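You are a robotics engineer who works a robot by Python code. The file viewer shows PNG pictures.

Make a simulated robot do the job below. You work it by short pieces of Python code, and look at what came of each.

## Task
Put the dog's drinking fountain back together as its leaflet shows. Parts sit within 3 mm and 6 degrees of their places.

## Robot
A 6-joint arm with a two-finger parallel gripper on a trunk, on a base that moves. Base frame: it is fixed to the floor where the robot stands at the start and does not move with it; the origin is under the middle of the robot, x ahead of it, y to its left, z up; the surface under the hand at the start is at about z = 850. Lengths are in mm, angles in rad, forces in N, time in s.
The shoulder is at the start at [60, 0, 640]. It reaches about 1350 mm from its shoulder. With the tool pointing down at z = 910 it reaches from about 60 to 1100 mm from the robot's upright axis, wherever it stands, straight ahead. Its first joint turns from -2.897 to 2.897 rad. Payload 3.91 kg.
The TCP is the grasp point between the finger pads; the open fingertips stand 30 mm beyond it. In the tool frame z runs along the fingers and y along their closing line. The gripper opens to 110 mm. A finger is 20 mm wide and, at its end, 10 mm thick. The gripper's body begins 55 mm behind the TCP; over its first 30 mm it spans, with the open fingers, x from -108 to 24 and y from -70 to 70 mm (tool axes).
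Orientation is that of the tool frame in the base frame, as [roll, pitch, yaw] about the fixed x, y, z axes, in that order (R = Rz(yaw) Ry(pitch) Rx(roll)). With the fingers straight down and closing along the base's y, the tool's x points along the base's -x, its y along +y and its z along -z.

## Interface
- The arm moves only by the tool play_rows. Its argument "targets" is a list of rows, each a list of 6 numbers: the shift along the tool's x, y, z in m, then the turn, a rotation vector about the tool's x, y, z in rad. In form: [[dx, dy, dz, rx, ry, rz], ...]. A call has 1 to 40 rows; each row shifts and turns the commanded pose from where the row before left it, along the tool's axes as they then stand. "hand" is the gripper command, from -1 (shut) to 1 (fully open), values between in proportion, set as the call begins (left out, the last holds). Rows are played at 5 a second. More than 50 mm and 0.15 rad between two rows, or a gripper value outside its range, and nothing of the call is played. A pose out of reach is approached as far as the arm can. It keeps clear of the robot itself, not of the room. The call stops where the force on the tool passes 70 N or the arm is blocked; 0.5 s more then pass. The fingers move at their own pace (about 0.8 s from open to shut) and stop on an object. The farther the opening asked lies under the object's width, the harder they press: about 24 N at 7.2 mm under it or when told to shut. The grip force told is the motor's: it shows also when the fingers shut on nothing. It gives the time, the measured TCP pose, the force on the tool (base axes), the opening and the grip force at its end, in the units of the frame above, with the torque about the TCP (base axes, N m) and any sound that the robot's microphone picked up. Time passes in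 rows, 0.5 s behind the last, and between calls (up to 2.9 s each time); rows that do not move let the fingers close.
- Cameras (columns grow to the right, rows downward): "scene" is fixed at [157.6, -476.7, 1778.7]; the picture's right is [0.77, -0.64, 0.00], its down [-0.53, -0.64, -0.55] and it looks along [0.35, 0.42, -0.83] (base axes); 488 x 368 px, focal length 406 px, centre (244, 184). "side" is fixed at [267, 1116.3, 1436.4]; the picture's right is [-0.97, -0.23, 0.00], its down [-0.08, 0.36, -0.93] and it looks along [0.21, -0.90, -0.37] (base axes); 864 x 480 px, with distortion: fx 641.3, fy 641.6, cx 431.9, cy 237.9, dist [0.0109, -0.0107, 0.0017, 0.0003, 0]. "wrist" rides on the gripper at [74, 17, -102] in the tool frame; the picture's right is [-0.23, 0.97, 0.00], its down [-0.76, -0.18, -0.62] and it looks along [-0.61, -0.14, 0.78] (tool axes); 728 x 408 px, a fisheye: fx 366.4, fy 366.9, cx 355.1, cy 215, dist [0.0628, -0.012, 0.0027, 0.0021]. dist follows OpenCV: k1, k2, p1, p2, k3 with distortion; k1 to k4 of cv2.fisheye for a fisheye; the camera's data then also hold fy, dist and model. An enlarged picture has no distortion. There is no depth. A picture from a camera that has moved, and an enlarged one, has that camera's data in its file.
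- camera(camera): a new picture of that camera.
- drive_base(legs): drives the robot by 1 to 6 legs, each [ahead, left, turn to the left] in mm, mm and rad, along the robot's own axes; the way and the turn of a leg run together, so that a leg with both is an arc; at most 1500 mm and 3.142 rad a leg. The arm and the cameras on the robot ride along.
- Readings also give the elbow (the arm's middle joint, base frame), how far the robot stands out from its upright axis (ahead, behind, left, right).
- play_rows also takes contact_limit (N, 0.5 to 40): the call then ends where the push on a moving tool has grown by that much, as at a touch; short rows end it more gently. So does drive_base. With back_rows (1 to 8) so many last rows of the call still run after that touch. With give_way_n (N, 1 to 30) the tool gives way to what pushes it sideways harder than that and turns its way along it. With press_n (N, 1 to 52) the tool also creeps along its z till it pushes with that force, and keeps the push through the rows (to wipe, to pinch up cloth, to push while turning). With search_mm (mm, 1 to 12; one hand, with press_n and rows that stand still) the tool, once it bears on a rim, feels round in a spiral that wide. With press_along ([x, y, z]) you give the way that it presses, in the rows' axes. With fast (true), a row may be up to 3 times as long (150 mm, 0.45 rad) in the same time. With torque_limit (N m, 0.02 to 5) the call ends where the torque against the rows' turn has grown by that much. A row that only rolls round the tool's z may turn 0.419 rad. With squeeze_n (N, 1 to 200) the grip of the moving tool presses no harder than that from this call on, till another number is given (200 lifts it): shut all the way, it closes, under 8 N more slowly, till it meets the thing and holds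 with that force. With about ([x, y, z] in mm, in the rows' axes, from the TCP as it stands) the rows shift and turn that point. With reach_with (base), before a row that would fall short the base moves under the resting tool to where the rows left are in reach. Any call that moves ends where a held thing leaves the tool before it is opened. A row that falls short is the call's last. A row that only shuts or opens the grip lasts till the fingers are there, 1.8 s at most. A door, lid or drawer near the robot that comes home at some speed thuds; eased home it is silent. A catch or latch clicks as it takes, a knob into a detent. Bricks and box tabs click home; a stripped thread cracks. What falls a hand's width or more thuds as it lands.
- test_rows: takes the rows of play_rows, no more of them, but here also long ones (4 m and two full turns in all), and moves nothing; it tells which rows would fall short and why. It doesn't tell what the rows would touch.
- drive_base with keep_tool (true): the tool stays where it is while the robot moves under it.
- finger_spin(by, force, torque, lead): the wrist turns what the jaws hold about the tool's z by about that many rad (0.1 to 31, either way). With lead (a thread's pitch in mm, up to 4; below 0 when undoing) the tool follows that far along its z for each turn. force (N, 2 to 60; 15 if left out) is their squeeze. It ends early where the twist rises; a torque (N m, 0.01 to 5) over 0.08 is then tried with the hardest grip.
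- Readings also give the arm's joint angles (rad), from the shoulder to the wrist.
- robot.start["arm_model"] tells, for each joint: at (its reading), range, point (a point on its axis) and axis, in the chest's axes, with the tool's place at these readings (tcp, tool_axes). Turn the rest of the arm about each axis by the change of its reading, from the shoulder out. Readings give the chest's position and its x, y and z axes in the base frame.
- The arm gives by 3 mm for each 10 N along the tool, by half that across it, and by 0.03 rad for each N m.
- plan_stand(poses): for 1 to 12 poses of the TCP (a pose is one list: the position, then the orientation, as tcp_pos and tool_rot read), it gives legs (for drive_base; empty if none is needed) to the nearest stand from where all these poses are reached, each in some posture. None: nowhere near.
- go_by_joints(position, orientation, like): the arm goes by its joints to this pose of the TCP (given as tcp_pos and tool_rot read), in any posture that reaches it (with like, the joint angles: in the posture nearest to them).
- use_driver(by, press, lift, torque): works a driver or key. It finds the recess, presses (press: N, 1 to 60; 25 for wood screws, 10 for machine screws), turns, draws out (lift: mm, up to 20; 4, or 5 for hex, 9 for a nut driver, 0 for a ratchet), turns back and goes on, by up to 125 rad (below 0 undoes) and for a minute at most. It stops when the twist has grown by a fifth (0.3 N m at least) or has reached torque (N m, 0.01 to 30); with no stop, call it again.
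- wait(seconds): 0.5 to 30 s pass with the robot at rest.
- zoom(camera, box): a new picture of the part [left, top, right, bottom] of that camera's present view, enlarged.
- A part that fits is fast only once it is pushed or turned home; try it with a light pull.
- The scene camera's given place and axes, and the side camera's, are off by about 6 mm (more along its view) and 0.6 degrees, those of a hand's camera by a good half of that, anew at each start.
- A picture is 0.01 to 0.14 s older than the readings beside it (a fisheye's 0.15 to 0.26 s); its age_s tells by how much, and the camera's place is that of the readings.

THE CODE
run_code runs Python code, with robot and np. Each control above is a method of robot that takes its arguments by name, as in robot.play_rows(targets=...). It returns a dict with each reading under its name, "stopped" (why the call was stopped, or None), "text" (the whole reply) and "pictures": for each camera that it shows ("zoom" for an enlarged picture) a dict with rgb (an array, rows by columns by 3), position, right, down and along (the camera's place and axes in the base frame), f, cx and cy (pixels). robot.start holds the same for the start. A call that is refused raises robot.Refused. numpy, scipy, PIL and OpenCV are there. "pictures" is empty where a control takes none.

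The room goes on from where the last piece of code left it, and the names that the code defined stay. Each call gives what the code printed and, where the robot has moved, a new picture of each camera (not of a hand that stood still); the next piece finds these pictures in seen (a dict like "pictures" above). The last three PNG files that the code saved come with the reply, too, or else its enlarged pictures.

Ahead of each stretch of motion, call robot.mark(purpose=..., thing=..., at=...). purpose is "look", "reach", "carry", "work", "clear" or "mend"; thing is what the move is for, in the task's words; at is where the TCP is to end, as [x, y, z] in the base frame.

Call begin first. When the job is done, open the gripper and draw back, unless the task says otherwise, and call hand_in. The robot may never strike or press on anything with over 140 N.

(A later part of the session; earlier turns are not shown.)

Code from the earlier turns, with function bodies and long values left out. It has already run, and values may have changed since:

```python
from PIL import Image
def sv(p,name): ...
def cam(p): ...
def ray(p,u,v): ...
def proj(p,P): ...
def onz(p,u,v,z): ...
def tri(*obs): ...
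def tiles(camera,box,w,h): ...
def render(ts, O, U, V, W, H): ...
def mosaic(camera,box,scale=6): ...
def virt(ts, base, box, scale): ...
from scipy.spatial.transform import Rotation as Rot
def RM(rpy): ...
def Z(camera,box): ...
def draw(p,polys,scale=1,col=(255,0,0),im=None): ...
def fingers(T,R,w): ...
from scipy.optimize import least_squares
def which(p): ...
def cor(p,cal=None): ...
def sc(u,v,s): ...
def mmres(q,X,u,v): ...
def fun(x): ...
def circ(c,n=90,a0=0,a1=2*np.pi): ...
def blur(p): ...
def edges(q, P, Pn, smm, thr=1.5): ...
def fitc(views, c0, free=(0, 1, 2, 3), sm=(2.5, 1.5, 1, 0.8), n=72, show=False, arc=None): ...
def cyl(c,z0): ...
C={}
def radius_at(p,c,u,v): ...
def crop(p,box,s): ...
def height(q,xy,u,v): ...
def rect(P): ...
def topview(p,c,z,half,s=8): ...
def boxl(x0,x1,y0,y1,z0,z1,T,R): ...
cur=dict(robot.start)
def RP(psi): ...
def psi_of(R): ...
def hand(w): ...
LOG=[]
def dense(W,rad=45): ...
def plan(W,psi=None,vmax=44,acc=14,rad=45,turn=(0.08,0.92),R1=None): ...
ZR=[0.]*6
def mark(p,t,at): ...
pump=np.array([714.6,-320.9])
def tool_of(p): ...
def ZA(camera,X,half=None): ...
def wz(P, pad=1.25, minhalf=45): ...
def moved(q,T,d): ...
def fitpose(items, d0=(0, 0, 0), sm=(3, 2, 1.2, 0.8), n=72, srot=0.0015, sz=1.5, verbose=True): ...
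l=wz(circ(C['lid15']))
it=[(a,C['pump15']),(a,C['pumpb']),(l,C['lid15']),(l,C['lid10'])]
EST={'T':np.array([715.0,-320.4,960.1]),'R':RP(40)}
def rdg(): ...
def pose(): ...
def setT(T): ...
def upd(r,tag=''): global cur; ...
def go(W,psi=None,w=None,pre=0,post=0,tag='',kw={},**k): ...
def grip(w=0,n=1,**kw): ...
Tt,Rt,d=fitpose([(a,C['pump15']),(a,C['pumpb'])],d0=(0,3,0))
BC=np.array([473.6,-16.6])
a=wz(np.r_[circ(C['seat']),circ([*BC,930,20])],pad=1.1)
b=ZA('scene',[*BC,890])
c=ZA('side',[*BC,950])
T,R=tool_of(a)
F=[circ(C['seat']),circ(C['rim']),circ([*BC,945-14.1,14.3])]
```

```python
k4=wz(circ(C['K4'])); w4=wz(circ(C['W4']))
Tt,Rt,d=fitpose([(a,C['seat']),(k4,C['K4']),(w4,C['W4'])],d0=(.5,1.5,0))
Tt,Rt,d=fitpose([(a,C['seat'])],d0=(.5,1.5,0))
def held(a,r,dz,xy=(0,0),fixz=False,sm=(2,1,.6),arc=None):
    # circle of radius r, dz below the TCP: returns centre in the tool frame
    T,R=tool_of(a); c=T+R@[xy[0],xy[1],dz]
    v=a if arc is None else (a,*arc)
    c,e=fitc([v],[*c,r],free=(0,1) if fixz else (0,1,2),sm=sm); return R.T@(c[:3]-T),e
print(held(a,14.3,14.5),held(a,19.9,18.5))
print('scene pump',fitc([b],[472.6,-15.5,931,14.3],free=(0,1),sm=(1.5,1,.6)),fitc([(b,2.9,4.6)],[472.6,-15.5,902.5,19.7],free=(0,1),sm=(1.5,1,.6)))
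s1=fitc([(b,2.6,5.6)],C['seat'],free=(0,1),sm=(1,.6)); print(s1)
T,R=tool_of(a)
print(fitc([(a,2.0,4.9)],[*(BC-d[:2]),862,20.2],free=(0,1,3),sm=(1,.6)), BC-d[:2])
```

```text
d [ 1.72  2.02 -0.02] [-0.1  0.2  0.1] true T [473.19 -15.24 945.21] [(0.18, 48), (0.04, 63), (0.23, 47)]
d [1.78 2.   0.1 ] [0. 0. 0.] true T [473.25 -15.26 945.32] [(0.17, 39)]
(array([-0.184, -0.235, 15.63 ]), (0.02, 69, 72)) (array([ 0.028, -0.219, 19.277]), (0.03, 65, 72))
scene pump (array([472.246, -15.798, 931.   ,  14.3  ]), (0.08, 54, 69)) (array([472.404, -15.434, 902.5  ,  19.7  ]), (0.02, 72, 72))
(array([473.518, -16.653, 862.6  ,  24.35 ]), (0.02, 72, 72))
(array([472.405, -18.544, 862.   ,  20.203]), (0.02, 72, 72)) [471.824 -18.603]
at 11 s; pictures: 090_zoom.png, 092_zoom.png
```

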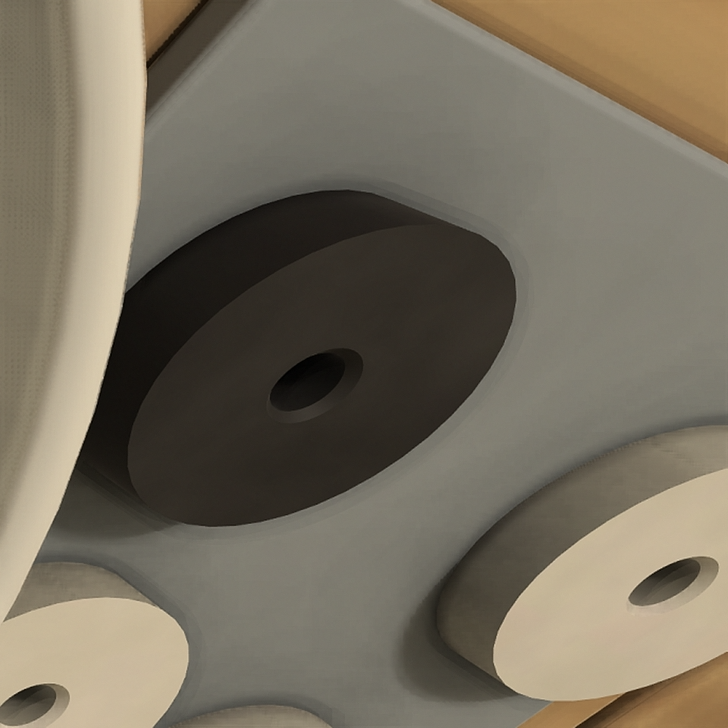

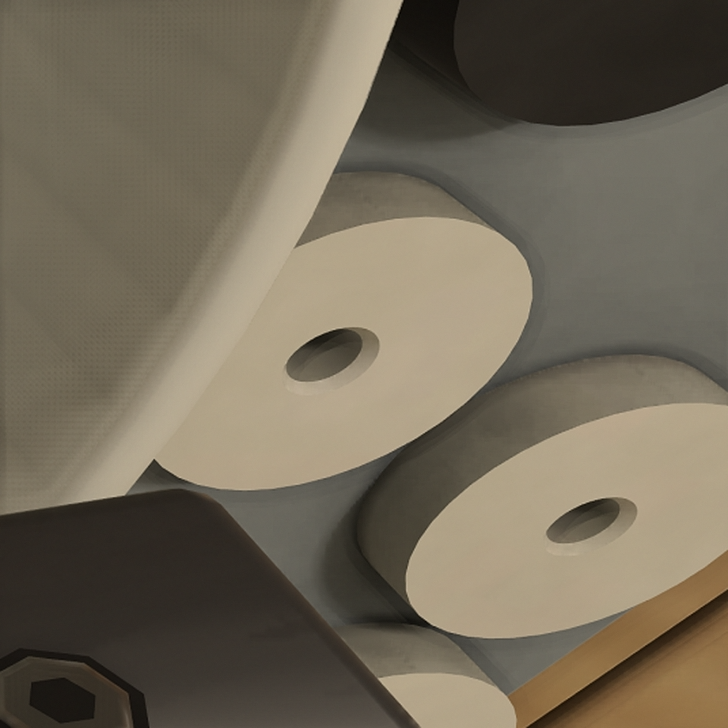

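```python
def lower(xy,z,lim=8,tag='lower',psi=None,first=0.45,step=5.0,kw={}):
    T,R=pose(); dz=T[2]-z; n=max(2,int(np.ceil(dz/step))); n=min(n,40)
    R1=R if psi is None else RP(psi); rv=Rot.from_matrix(R1@R.T).as_rotvec()
    tt=np.linspace(0,1,n+1); u=np.clip(tt/first,0,1); u=3*u*u-2*u**3
    Q=np.stack([T[0]+(xy[0]-T[0])*u,T[1]+(xy[1]-T[1])*u,T[2]-dz*tt],1)
    Rs=[Rot.from_rotvec(rv*x).as_matrix()@R for x in u]
    rows=[[float(x) for x in list(Rs[i].T@(Q[i+1]-Q[i])/1000)+list(Rot.from_matrix(Rs[i].T@Rs[i+1]).as_rotvec())] for i in range(n)]
    r=upd(robot.play_rows(targets=rows,contact_limit=lim,**kw),tag)
    EST['R']=R1
    if r['stopped'] is None: EST['T']=Q[-1]
    else: EST['T']=np.array([xy[0],xy[1],rdg()[0][2]+EST['off'][2]])
    print('   est',EST['T'].round(2),'est-rd',(EST['T']-rdg()[0]).round(2))
    return r
setT([472.8,-15.3,945.0])
lower(BC,895,8)
b=ZA('scene',[*BC,875]); a=wz(circ(C['seat']))
print(held(a,14.3,15.5))
sv(a,'a.png'); Image.fromarray(draw(cor(b),[circ(C['seat'])],2.5)).save('b.png')
```

```text
lower t 13.6 rd [472.8 -21.7 905.9] psi 19.8 tilt [0.013 0.001] F [-0.4, -0.9, 1.6] M [0.1, -0.28, 0.0] w 38.9 gf 24.2 STOP: stopped in row 10: the force on the tool changed by as much as was asked; the commanded pose now lies on the row's line, as far along as the tool got ["stopped in row 10: the force on the tool changed by as much as was asked; the commanded pose now lies on the row's line, as far along as the tool got"]
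   est [473.6 -16.6 906.6] est-rd [0.8 5.1 0.7]
(array([ 0.168, -0.076, 14.875]), (0.05, 71, 72))
at 14 s; pictures: scene, wrist, side, a.png, b.png
```

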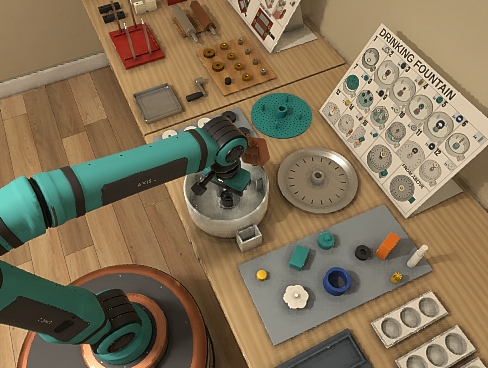

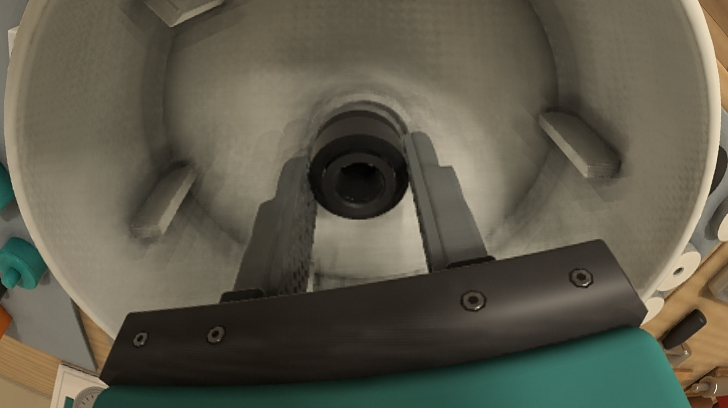

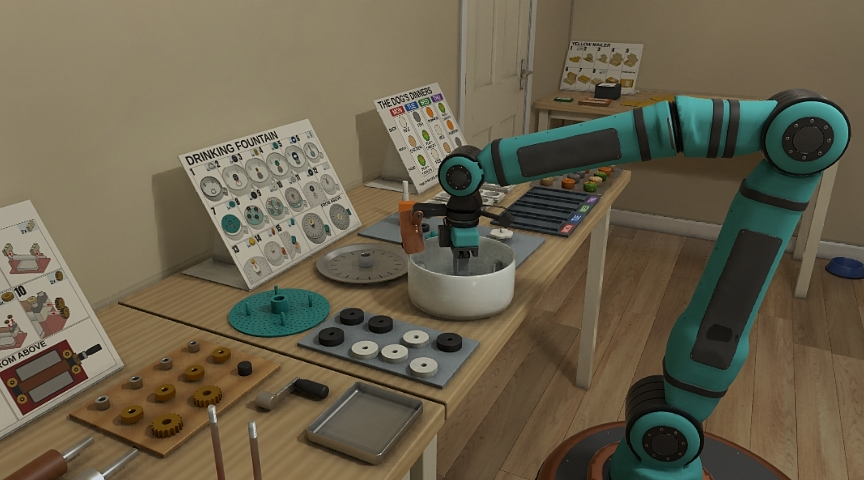

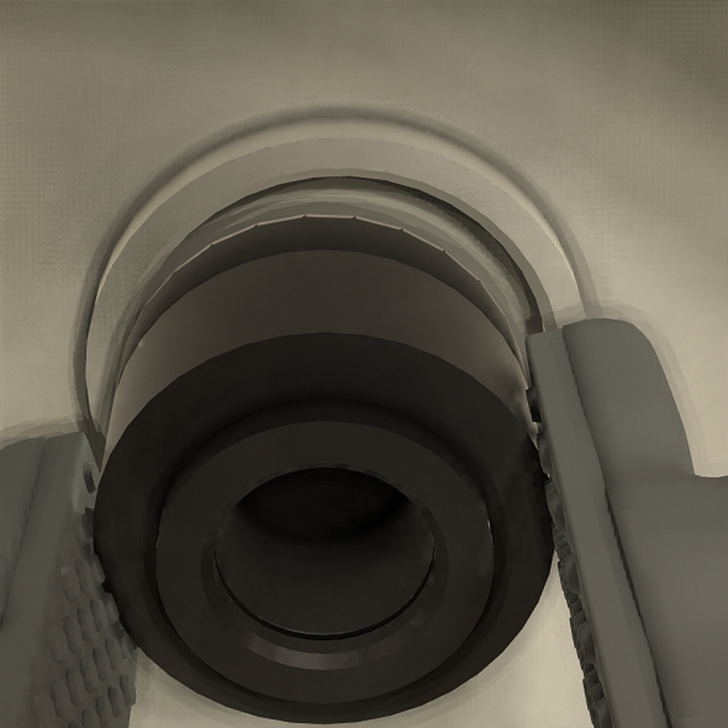

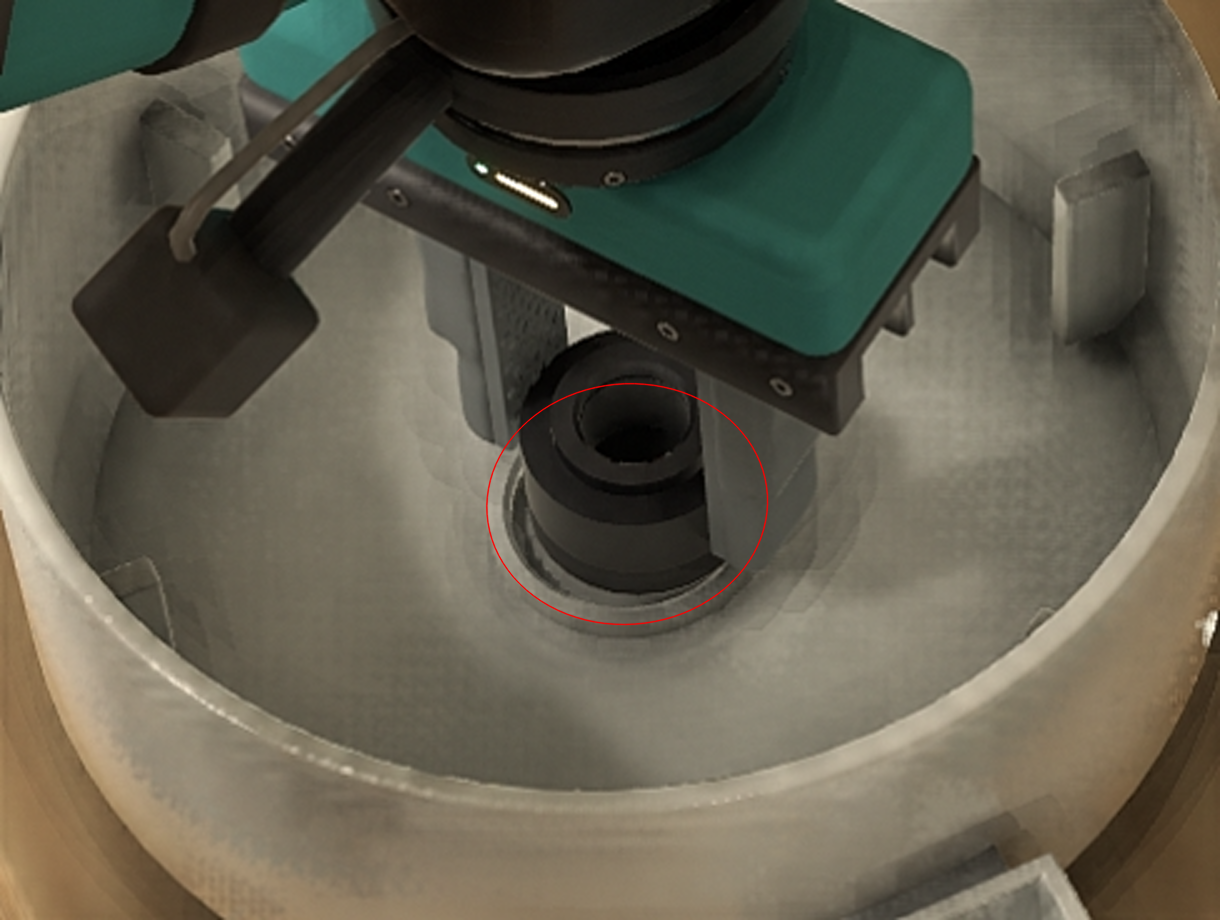

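```python
c=ZA('side',[560,10,960]); b2=ZA('scene',[560,15,970])
T=np.array([474.5,-18,906.6]); R=rdg()[1]
L=[circ([*BC,944.5,102])]
Image.fromarray(draw(cor(c),L,2)).save('a.png'); Image.fromarray(draw(cor(b2),L,2.5)).save('b.png')
print(fitc([b],C['seat'],free=(0,1),sm=(1,.6)), fitc([b],[474,-17.5,892,14.3],free=(0,1),sm=(1.5,1,.6)))
```

```text
(array([473.391, -16.67 , 862.6  ,  24.35 ]), (0.21, 32, 56)) (array([475.396, -18.095, 892.   ,  14.3  ]), (0.07, 56, 68))
at 14 s; pictures: a.png, b.png
```

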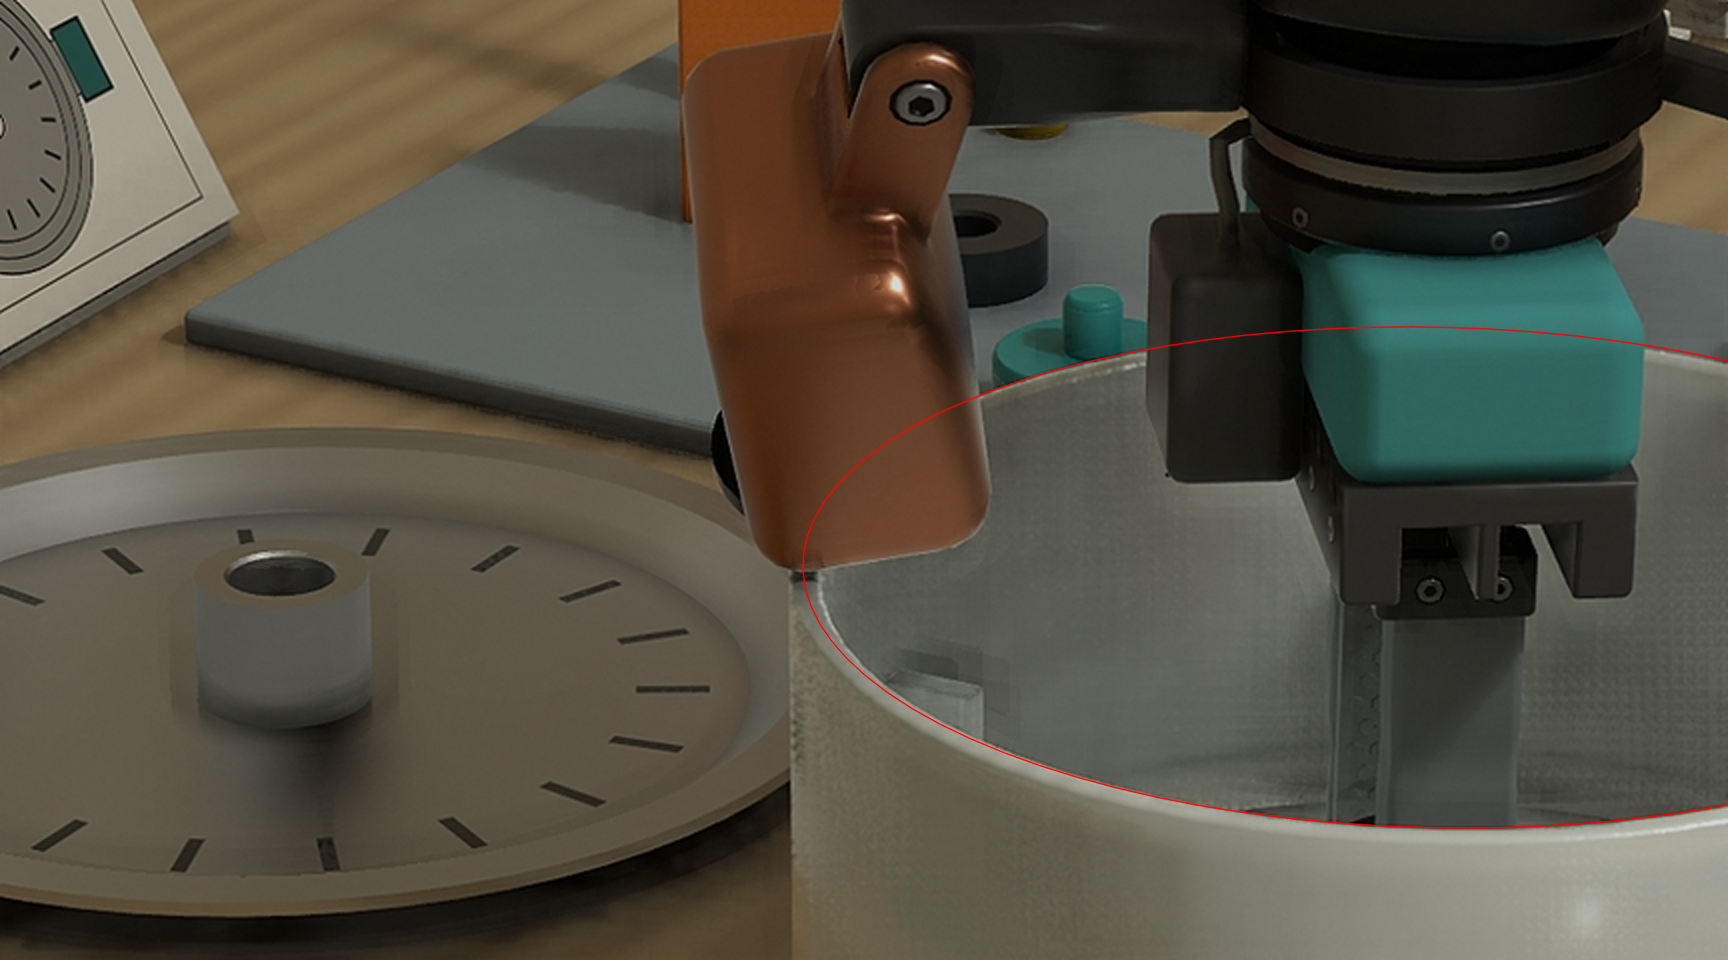

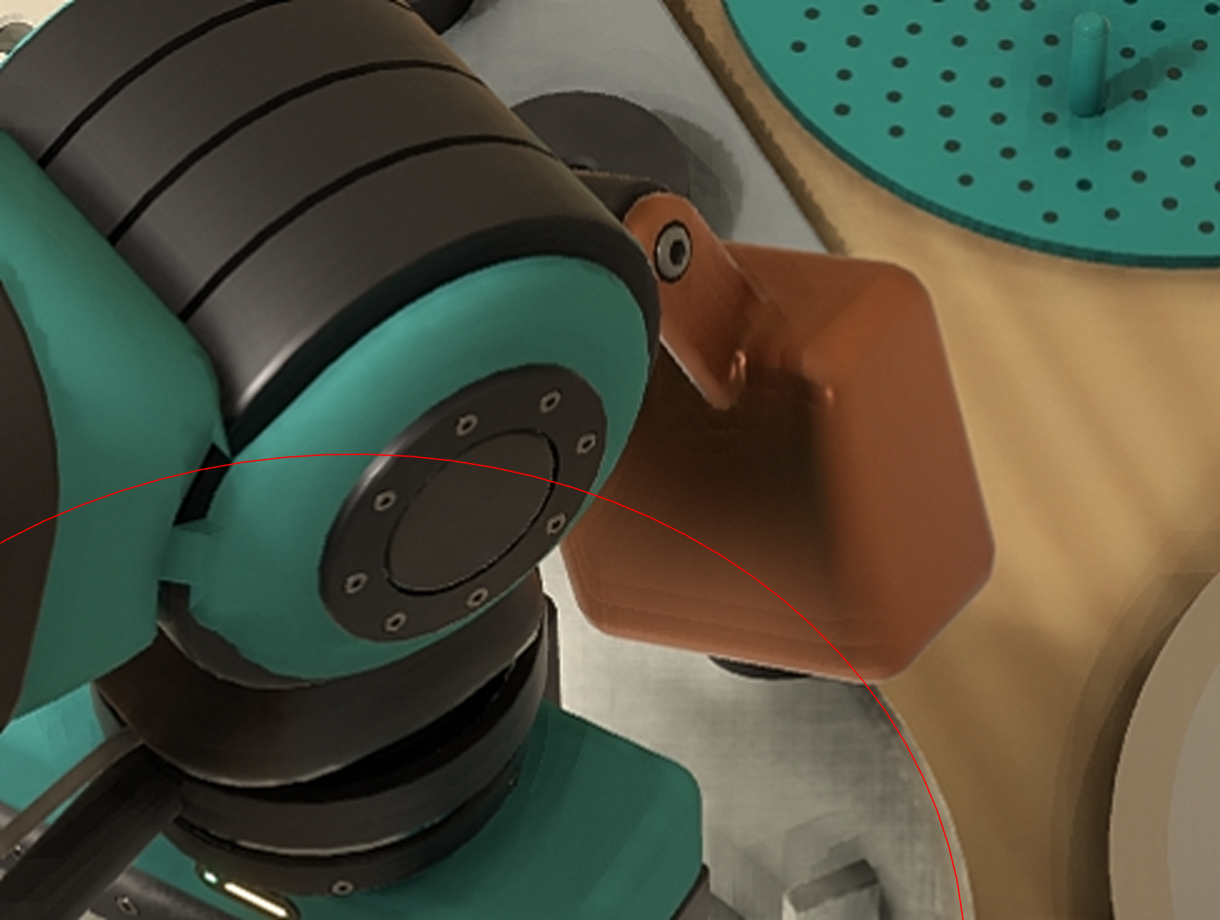

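```python
def lean(psi,deg): return RP(psi)@Rot.from_euler('y',-deg,degrees=True).as_matrix()
R1=lean(20,4); print(R1[:,2])
foot=np.array([*BC,866.0]); T1=foot-R1@[0,0,44]
mark('mend','pump (step 2)',np.array([*BC,858])-R1@[0,0,44])
go([T1],R1=R1,acc=2)
b=ZA('scene',[*BC,875]); a=wz(circ(C['seat'])); c=ZA('side',[560,10,960])
T,R=tool_of(a); print(T,R[:,2])
print(fitc([(b,2.9,4.6)],[*BC,867,19.7],free=(0,1),sm=(2,1,.6)))
k4=wz(circ(C['seat']))
print(fitc([(a,2.0,4.9)],[*(BC-[1.2,2]),862,20.2],free=(0,1),sm=(2,1,.6)),T+R@[0,-.2,44])
sv(a,'a.png'); Image.fromarray(draw(cor(b),[circ(C['seat']),circ([*BC,867,19.7])],2.5)).save('b.png'); sv(c,'c.png')
```

```text
[ 0.066  0.024 -0.998]
 t 14.5 rd [471.2 -20.7 907.7] psi 19.9 tilt [0.06  0.024] F [-0.4, 0.1, -0.1] M [0.04, 0.02, 0.01] w 38.9 gf 24.2 STOP: None []
   est [470.72 -17.65 909.89] est-rd [-0.48  3.05  2.19]
[470.809 -22.237 908.422] [ 0.061  0.023 -0.998]
(array([473.147, -18.531, 867.   ,  19.7  ]), (0.08, 66, 72))
(array([472.469, -19.808, 862.   ,  20.2  ]), (0.03, 68, 72)) [473.555 -21.419 864.515]
at 15 s; pictures: scene, wrist, side, a.png, b.png, c.png
```

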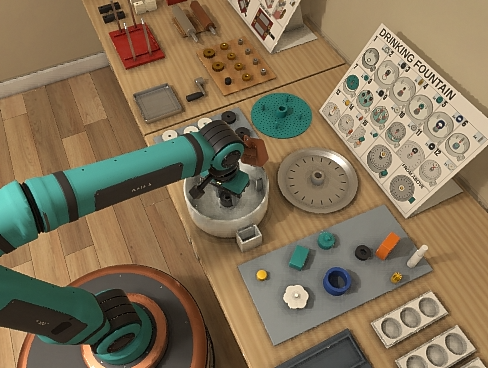

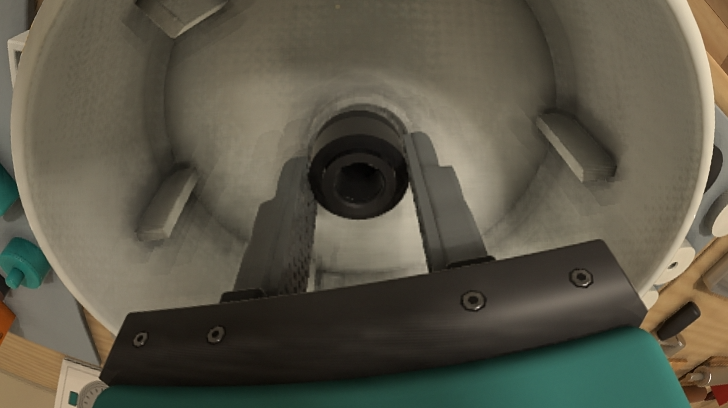

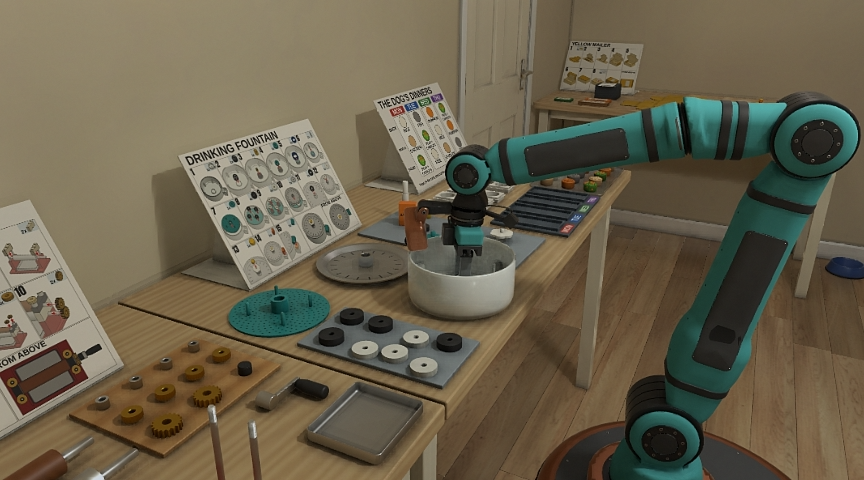

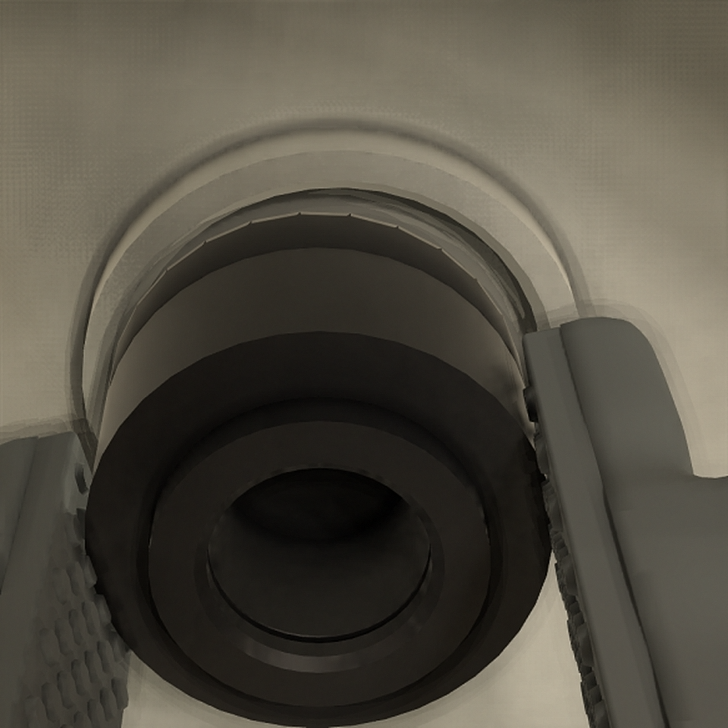

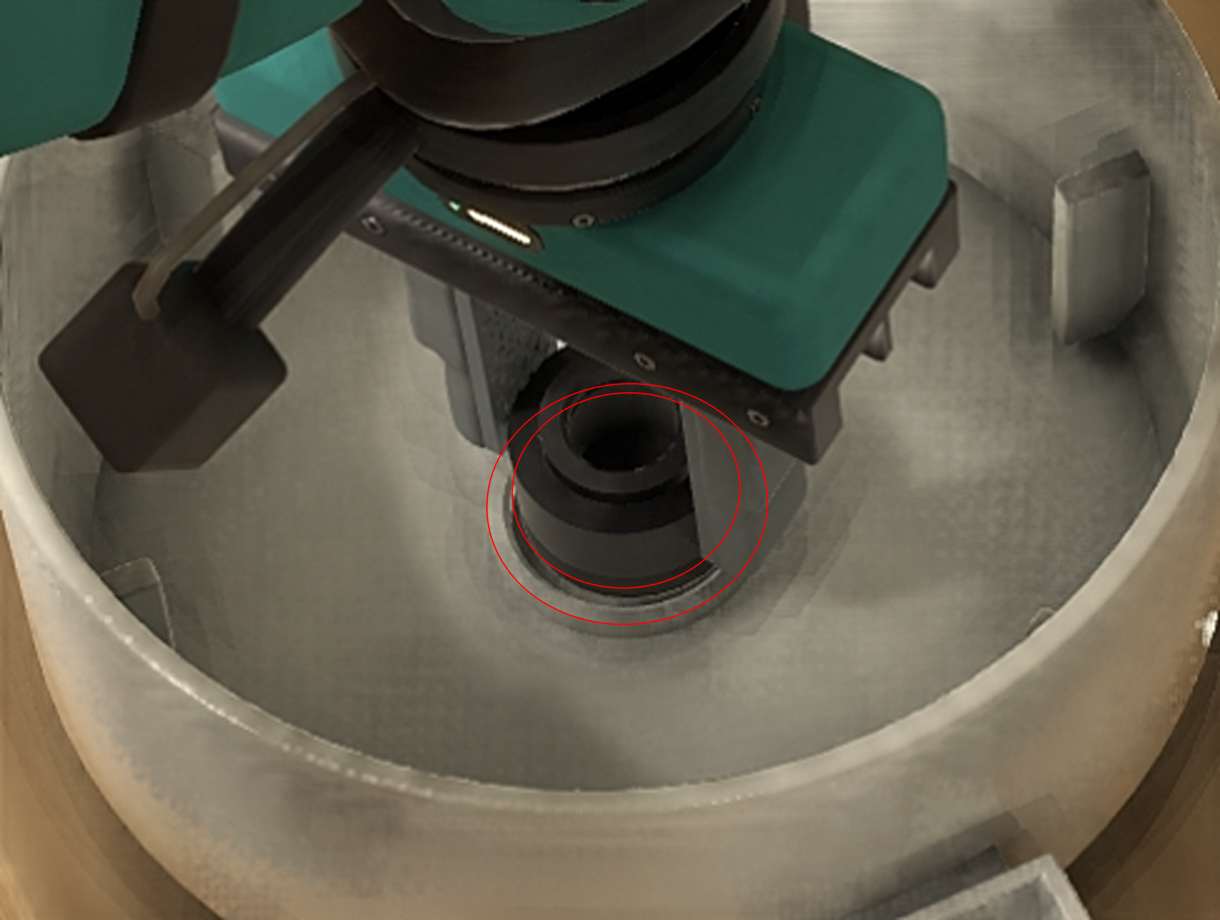

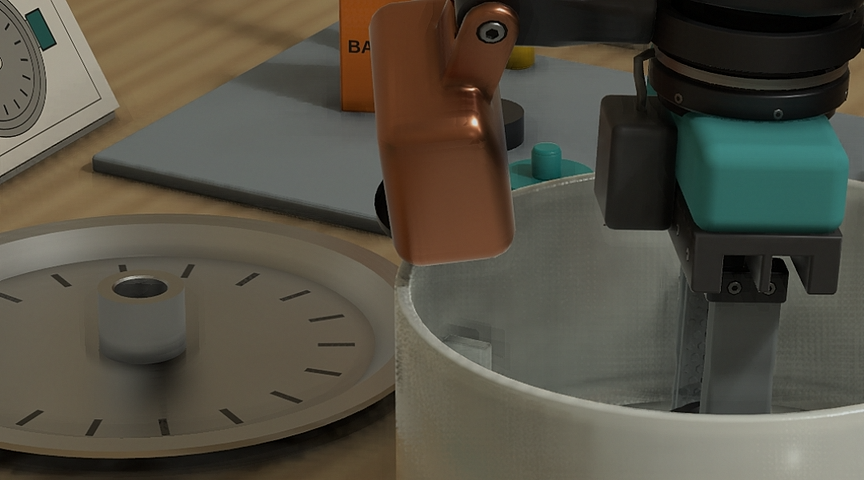

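```python
b=ZA('scene',[*BC,875]); a=wz(circ(C['seat']))
T,R=tool_of(a); print(T,R[:,2],a['age_s'])
print(fitc([(b,2.9,4.6)],[*BC,864,19.7],free=(0,1),sm=(2,1,.6)))
print(fitc([(a,2.0,4.9)],[*(BC-[1.2,2]),862,20.2],free=(0,1),sm=(2,1,.6)),T+R@[0,-.2,44])
print(fitc([(a,2.0,4.9)],[*(BC-[1.2,2]),862,20.2],free=(0,1,2),sm=(2,1,.6)))
print(fitc([b],[471.8,-18,893.5,14.3],free=(0,1),sm=(1.5,1,.6)),T+R@[0,-.2,15])
print(held(a,14.3,15.5))
Image.fromarray(np.hstack([a['rgb'],crop(b,[185,120,185+146,120+146],5)['rgb'][:728]]).astype(np.uint8)).save('a.png')
```

```text
[470.809 -22.237 908.422] [ 0.061  0.023 -0.998] 0.209
(array([474.793, -18.643, 864.   ,  19.7  ]), (0.21, 47, 72))
(array([472.469, -19.81 , 862.   ,  20.2  ]), (0.03, 66, 71)) [473.555 -21.419 864.515]
(array([472.588, -19.747, 861.732,  20.2  ]), (0.03, 64, 68))
(array([472.18 , -18.714, 893.5  ,  14.3  ]), (0.15, 47, 67)) [471.79  -22.082 893.454]
(array([ 1.705,  0.217, 12.637]), (0.19, 68, 72))
at 15 s; pictures: a.png
```

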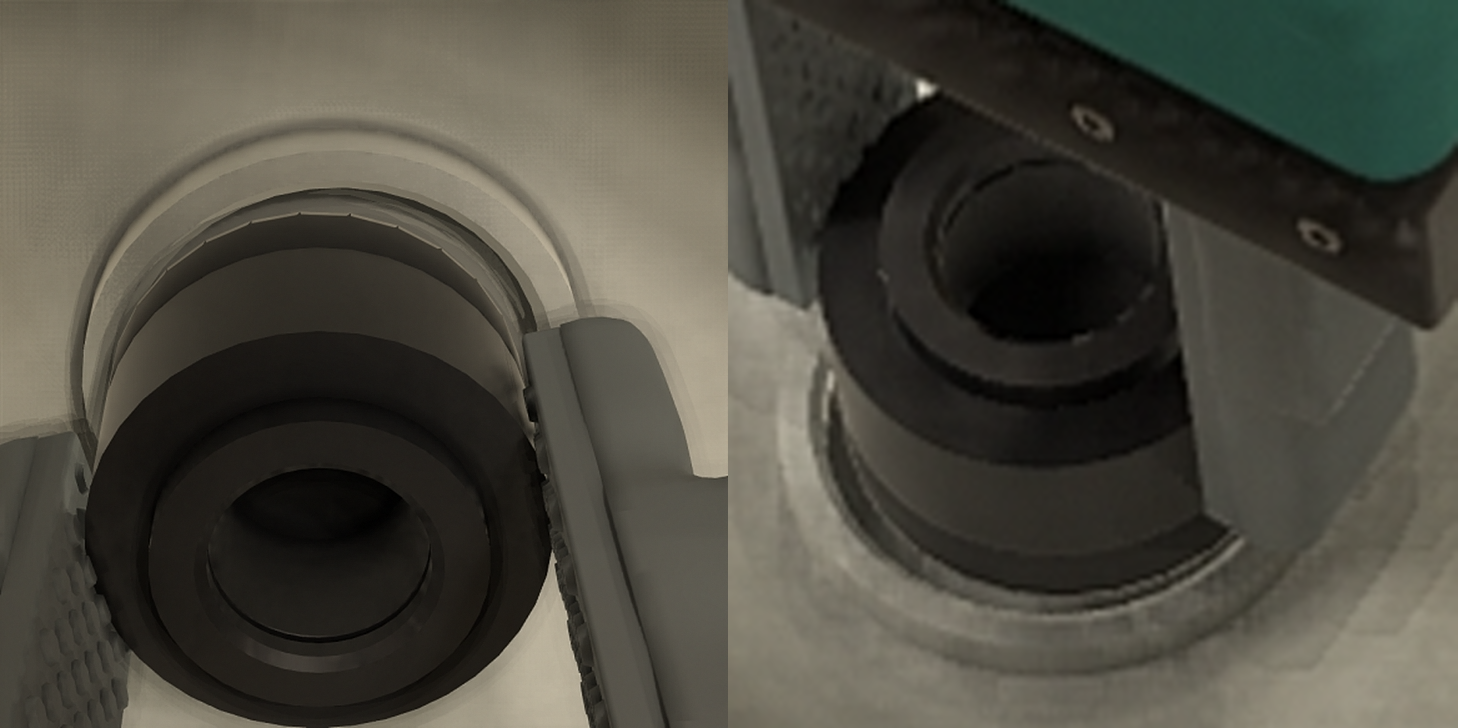

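```python
def slide(d,lim=8,tag='slide',first=0.3,step=2.0,kw={}):
    # relative move by d (base axes), lateral part first, with contact limit; keeps orientation
    T,R=pose(); n=int(np.clip(np.ceil(abs(d[2])/step),2,40)); tt=np.linspace(0,1,n+1); u=np.clip(tt/first,0,1)
    Q=np.stack([d[0]*u,d[1]*u,d[2]*tt],1)
    rows=[[float(x) for x in R.T@(Q[i+1]-Q[i])/1000]+[0.,0.,0.] for i in range(n)]
    z0=rdg()[0][2]
    r=upd(robot.play_rows(targets=rows,contact_limit=lim,**kw),tag)
    EST['T']=T+Q[-1] if r['stopped'] is None else T+[d[0],d[1],rdg()[0][2]-z0]
    print('   est',EST['T'].round(2))
    return r
mark('carry','pump (step 2)',pose()[0]-[0,0,8])
slide([-0.7,1.5,-10],lim=5,first=0.2,step=1.25)
b=ZA('scene',[*BC,875]); a=wz(circ(C['seat'])); c=ZA('side',[560,10,960])
Image.fromarray(np.hstack([a['rgb'],crop(b,[185,120,185+146,120+146],5)['rgb'][:728]]).astype(np.uint8)).save('a.png'); sv(c,'c.png')
print(tool_of(a)[0])
```

```text
slide t 16.9 rd [470.6 -21.5 899.9] psi 19.7 tilt [0.059 0.027] F [-0.8, 2.2, -0.3] M [0.07, 0.06, -0.05] w 38.9 gf 23.7 STOP: stopped in row 8: the force on the tool changed by as much as was asked; the commanded pose now lies on the row's line, as far along as the tool got ["stopped in row 8: the force on the tool changed by as much as was asked; the commanded pose now lies on the row's line, as far along as the tool got"]
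   est [470.02 -16.15 902.09]
[469.366 -20.437 902.219]
at 17 s; pictures: scene, wrist, side, a.png, c.png
```

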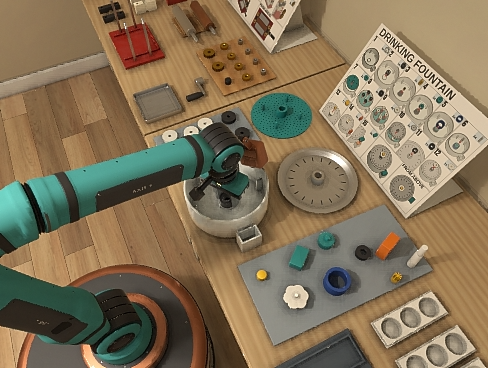

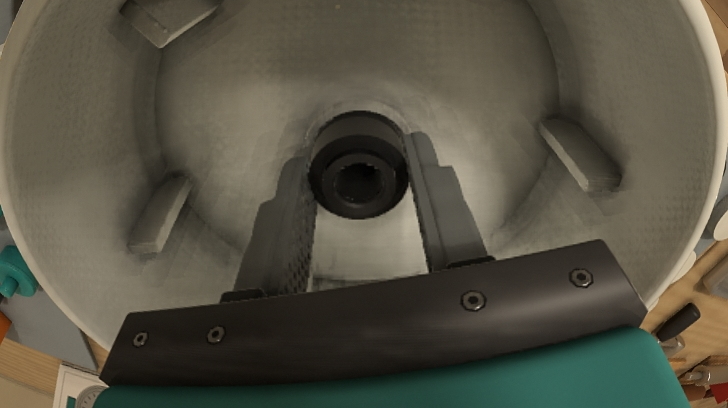

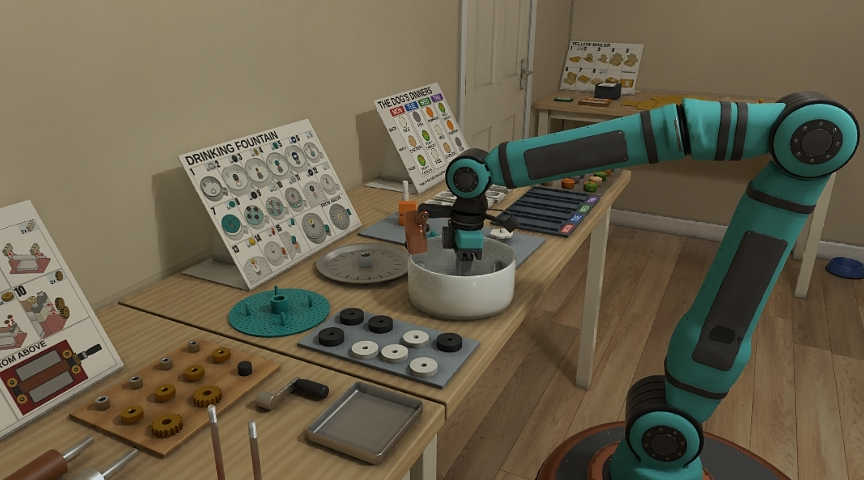

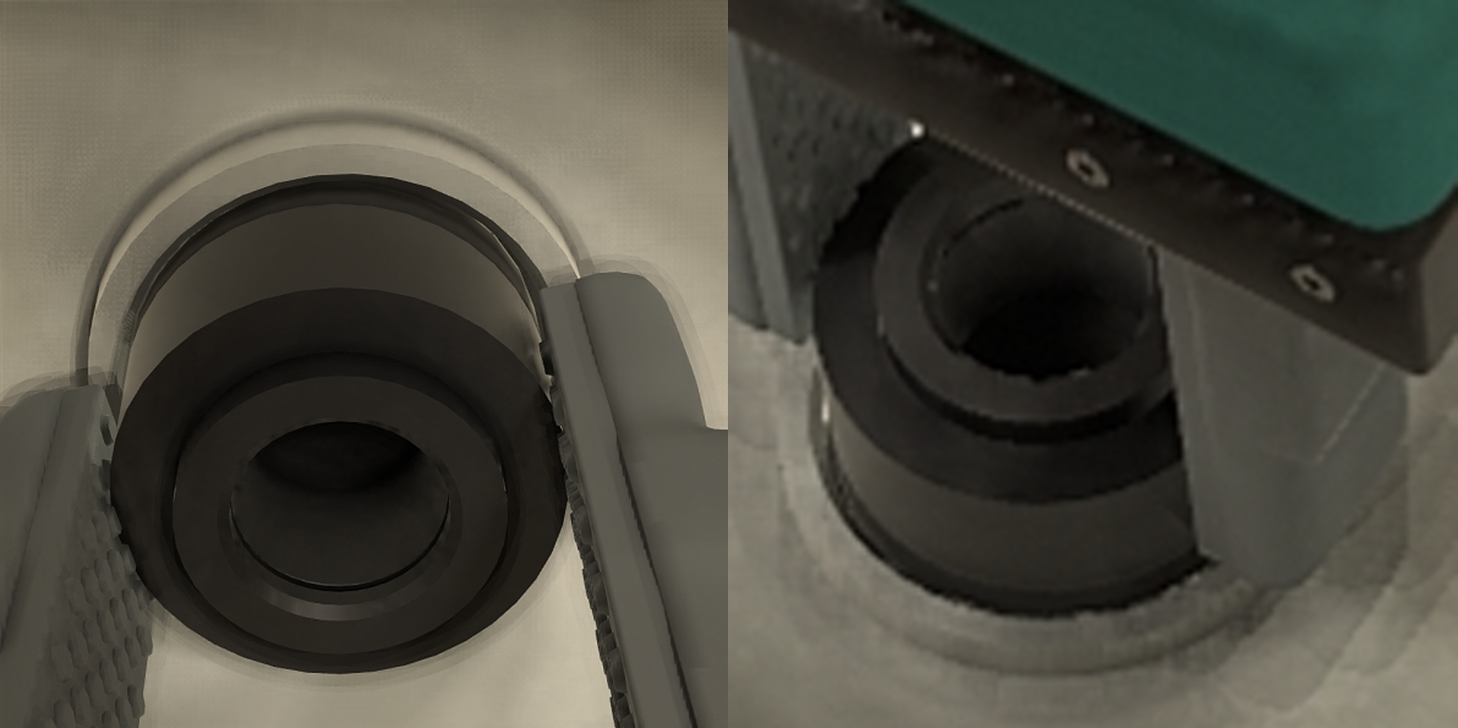

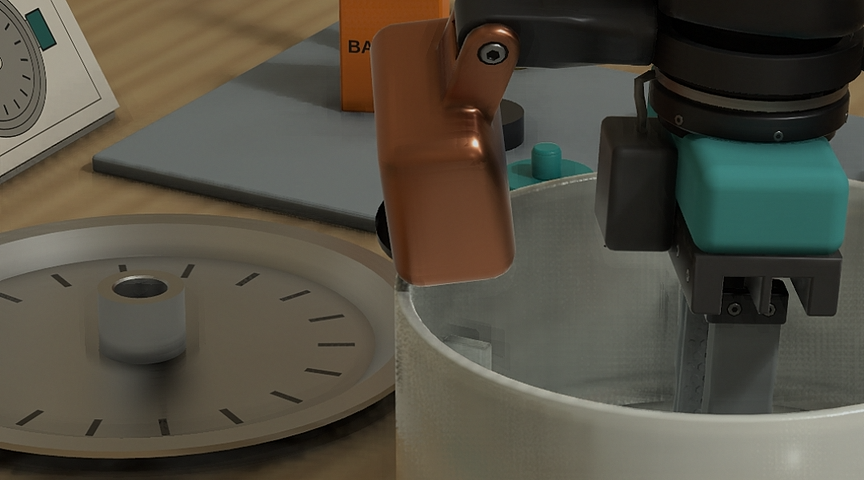

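```python
setT([471.0,-17.4,901.8])
mark('clear','pump (step 2)',[*BC,960])
go([[470.5,-17.5,925],[473,-22,975]],psi=20,w=50,pre=2)
b=ZA('scene',[*BC,875]); a=wz(circ([*BC,875,28]))
c1,e=fitc([b],[*BC,886,14.3],free=(0,1),sm=(2,1,.6)); print(c1,e)
print(fitc([b],C['seat'],free=(0,1),sm=(1,.6)))
Tt,Rt,d=fitpose([(a,np.array([*BC,886,14.3])),(a,np.array([*BC,882,19.9]))],d0=(1,3,0))
g=a['rgb'].astype(float); a2=dict(a); a2['rgb']=(255*(g/255)**0.5).astype(np.uint8)
Image.fromarray(draw(moved(cor(a2),tool_of(a)[0],d),[circ([*BC,z,9.4],30,-.6,1.3) for z in(884,870,865,860)],1.5)).save('a.png'); Image.fromarray(draw(cor(b),[circ(C['seat']),circ([*BC,886,14.3])],2.5)).save('b.png')
```

```text
t 18.9 rd [472.1 -23.7 973.7] psi 19.8 tilt [ 0.004 -0.   ] F [-0.1, -0.7, -0.3] M [0.01, -0.03, 0.02] w 49.9 gf 0.1 STOP: None []
   est [473. -22. 975.] est-rd [0.9 1.7 1.3]
[473.175 -17.207 886.     14.3  ] (0.07, 68, 70)
(array([473.414, -16.716, 862.6  ,  24.35 ]), (0.2, 38, 61))
d [ 1.6   3.19 -0.32] [-0.  0. -0.] true T [473.38 -21.81 974.63] [(0.03, 72), (0.03, 72)]
at 19 s; pictures: scene, wrist, side, a.png, b.png
```

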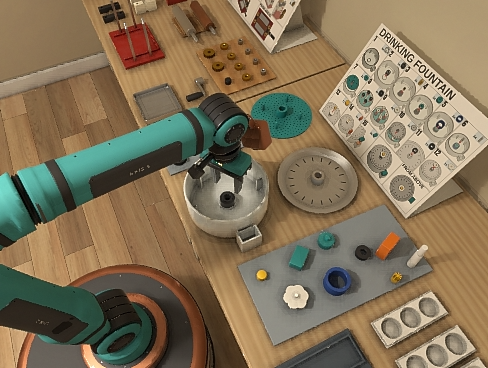

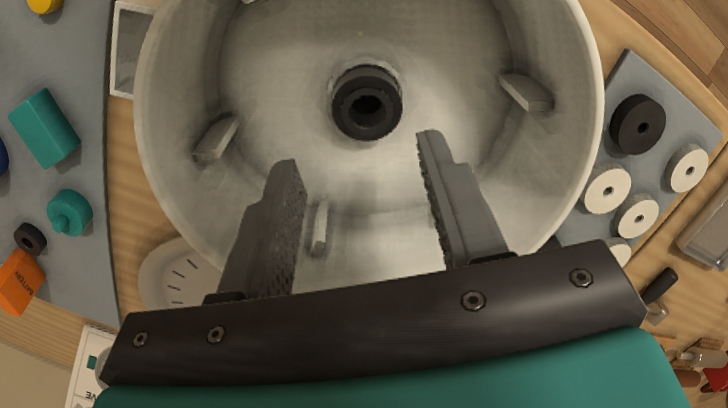

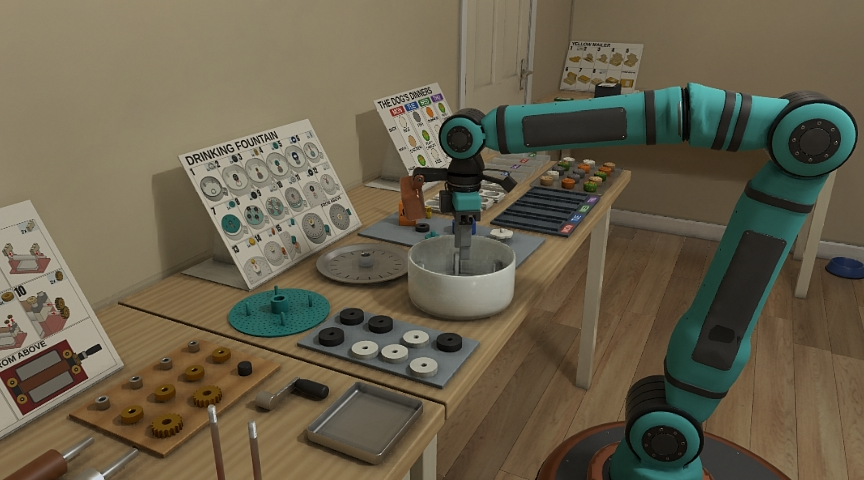

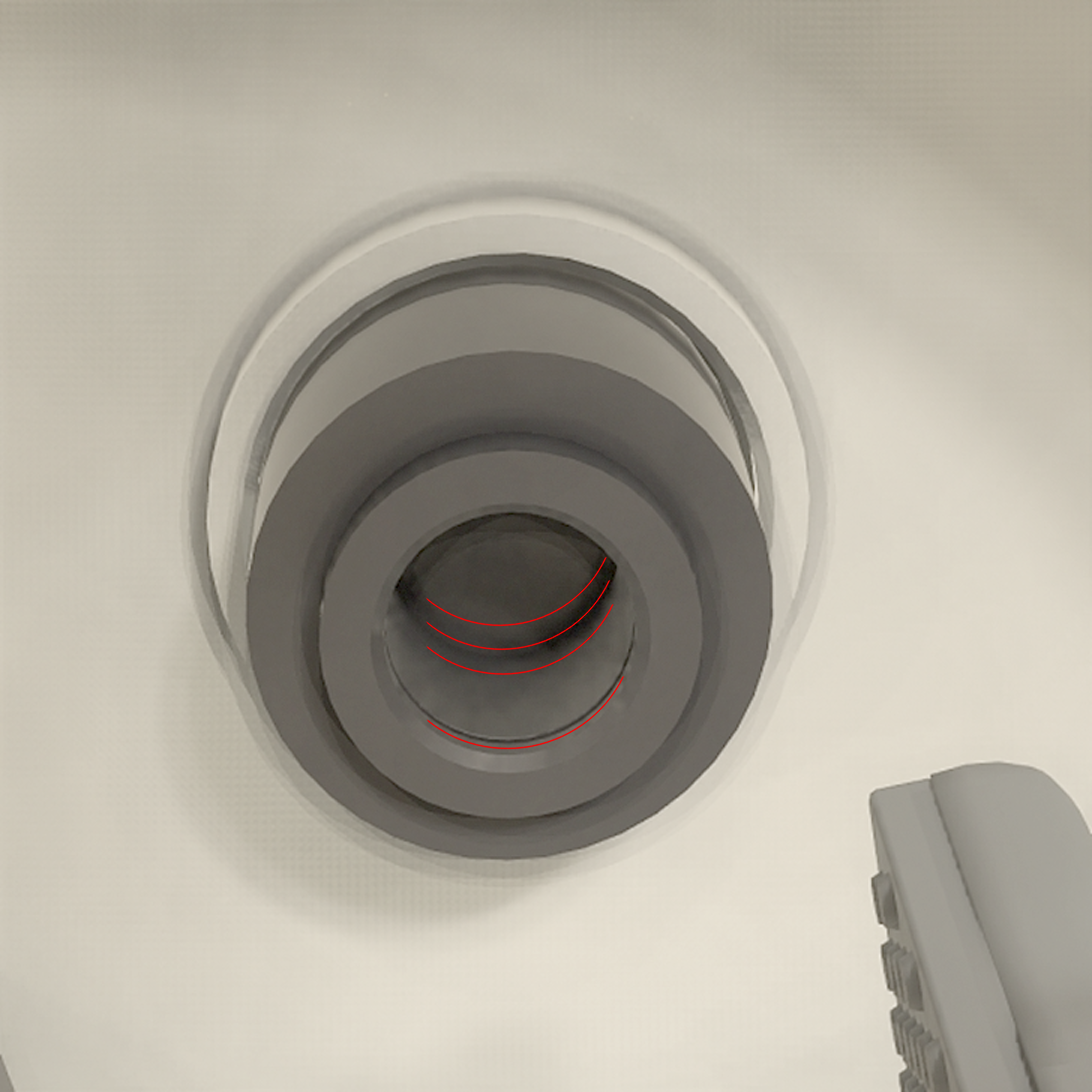

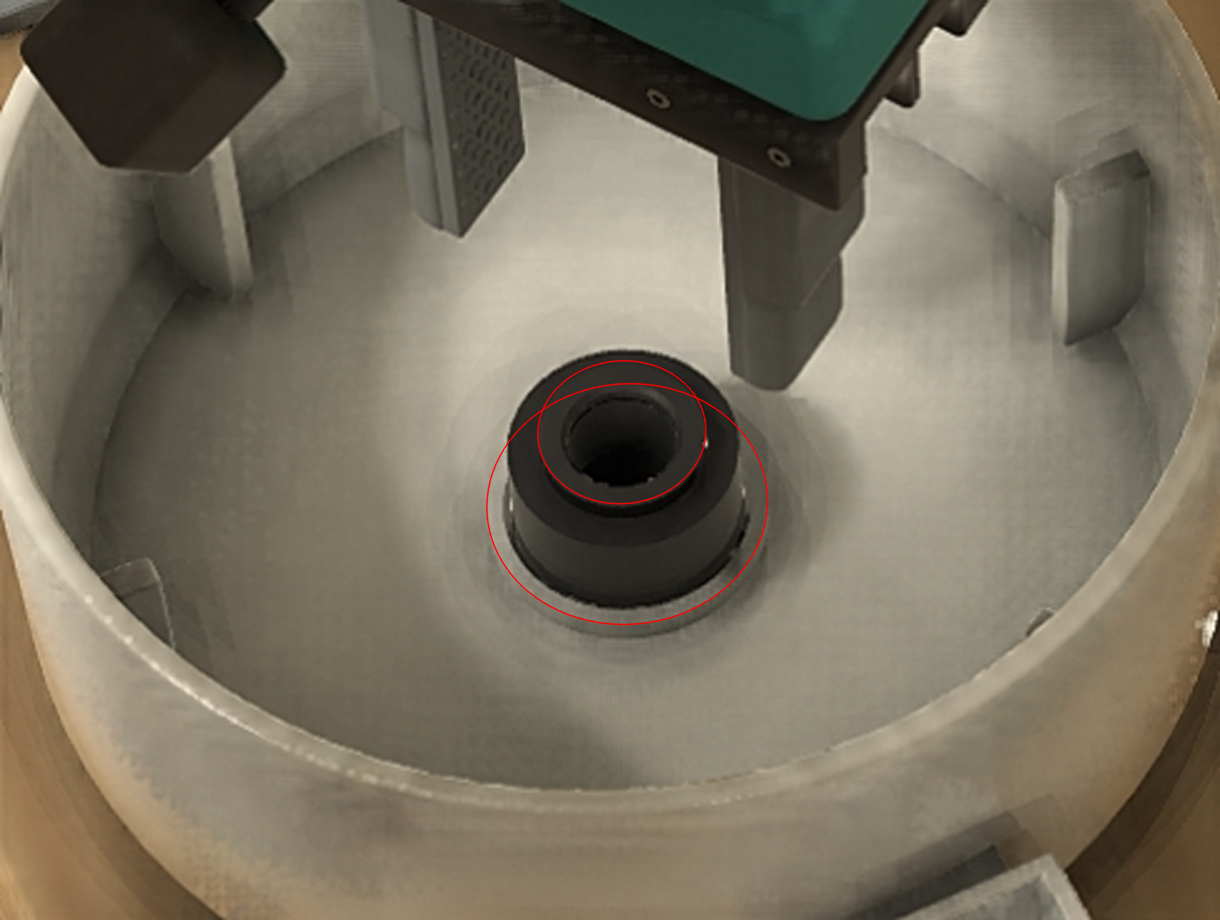

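```python
setT([473.2,-22.2,974.5])
PT=np.array([473.5,-16.75,885.1])
imp=np.array([640.0,-431.2])
mark('reach','impeller (step 3)',[*imp,908])
go([[473,-30,1005],[*imp,1005],[*imp,935]],psi=55.8,w=32,rad=70,turn=(0.05,0.7))
a=wz(circ([*imp,875,14])); 
items=[]
for k in('ring18','sleeve29'):
    p=wz(circ(C[k])); 
    if p is not None: items.append((p,C[k]))
Tt,Rt,d=fitpose(items,d0=(1,3.5,0))
Image.fromarray(draw(moved(cor(a),tool_of(a)[0],d),[circ([*imp,886,8.8]),circ([*imp,873.3,8.9]),circ([*imp,856.8,8.9])])).save('a.png')
```

```text
t 22.4 rd [ 638.7 -434.   933.3] psi 55.8 tilt [ 0.002 -0.002] F [-0.4, 0.4, 1.1] M [-0.01, 0.0, 0.0] w 31.9 gf 0.1 STOP: None []
   est [ 640.  -431.2  935. ] est-rd [1.3 2.8 1.7]
d [-0.    5.95  1.37] [ 0.1  0.5 -0.3] true T [ 639.65 -430.18  935.11] [(0.43, 13), (0.07, 71)]
at 22 s; pictures: scene, wrist, side, a.png
```

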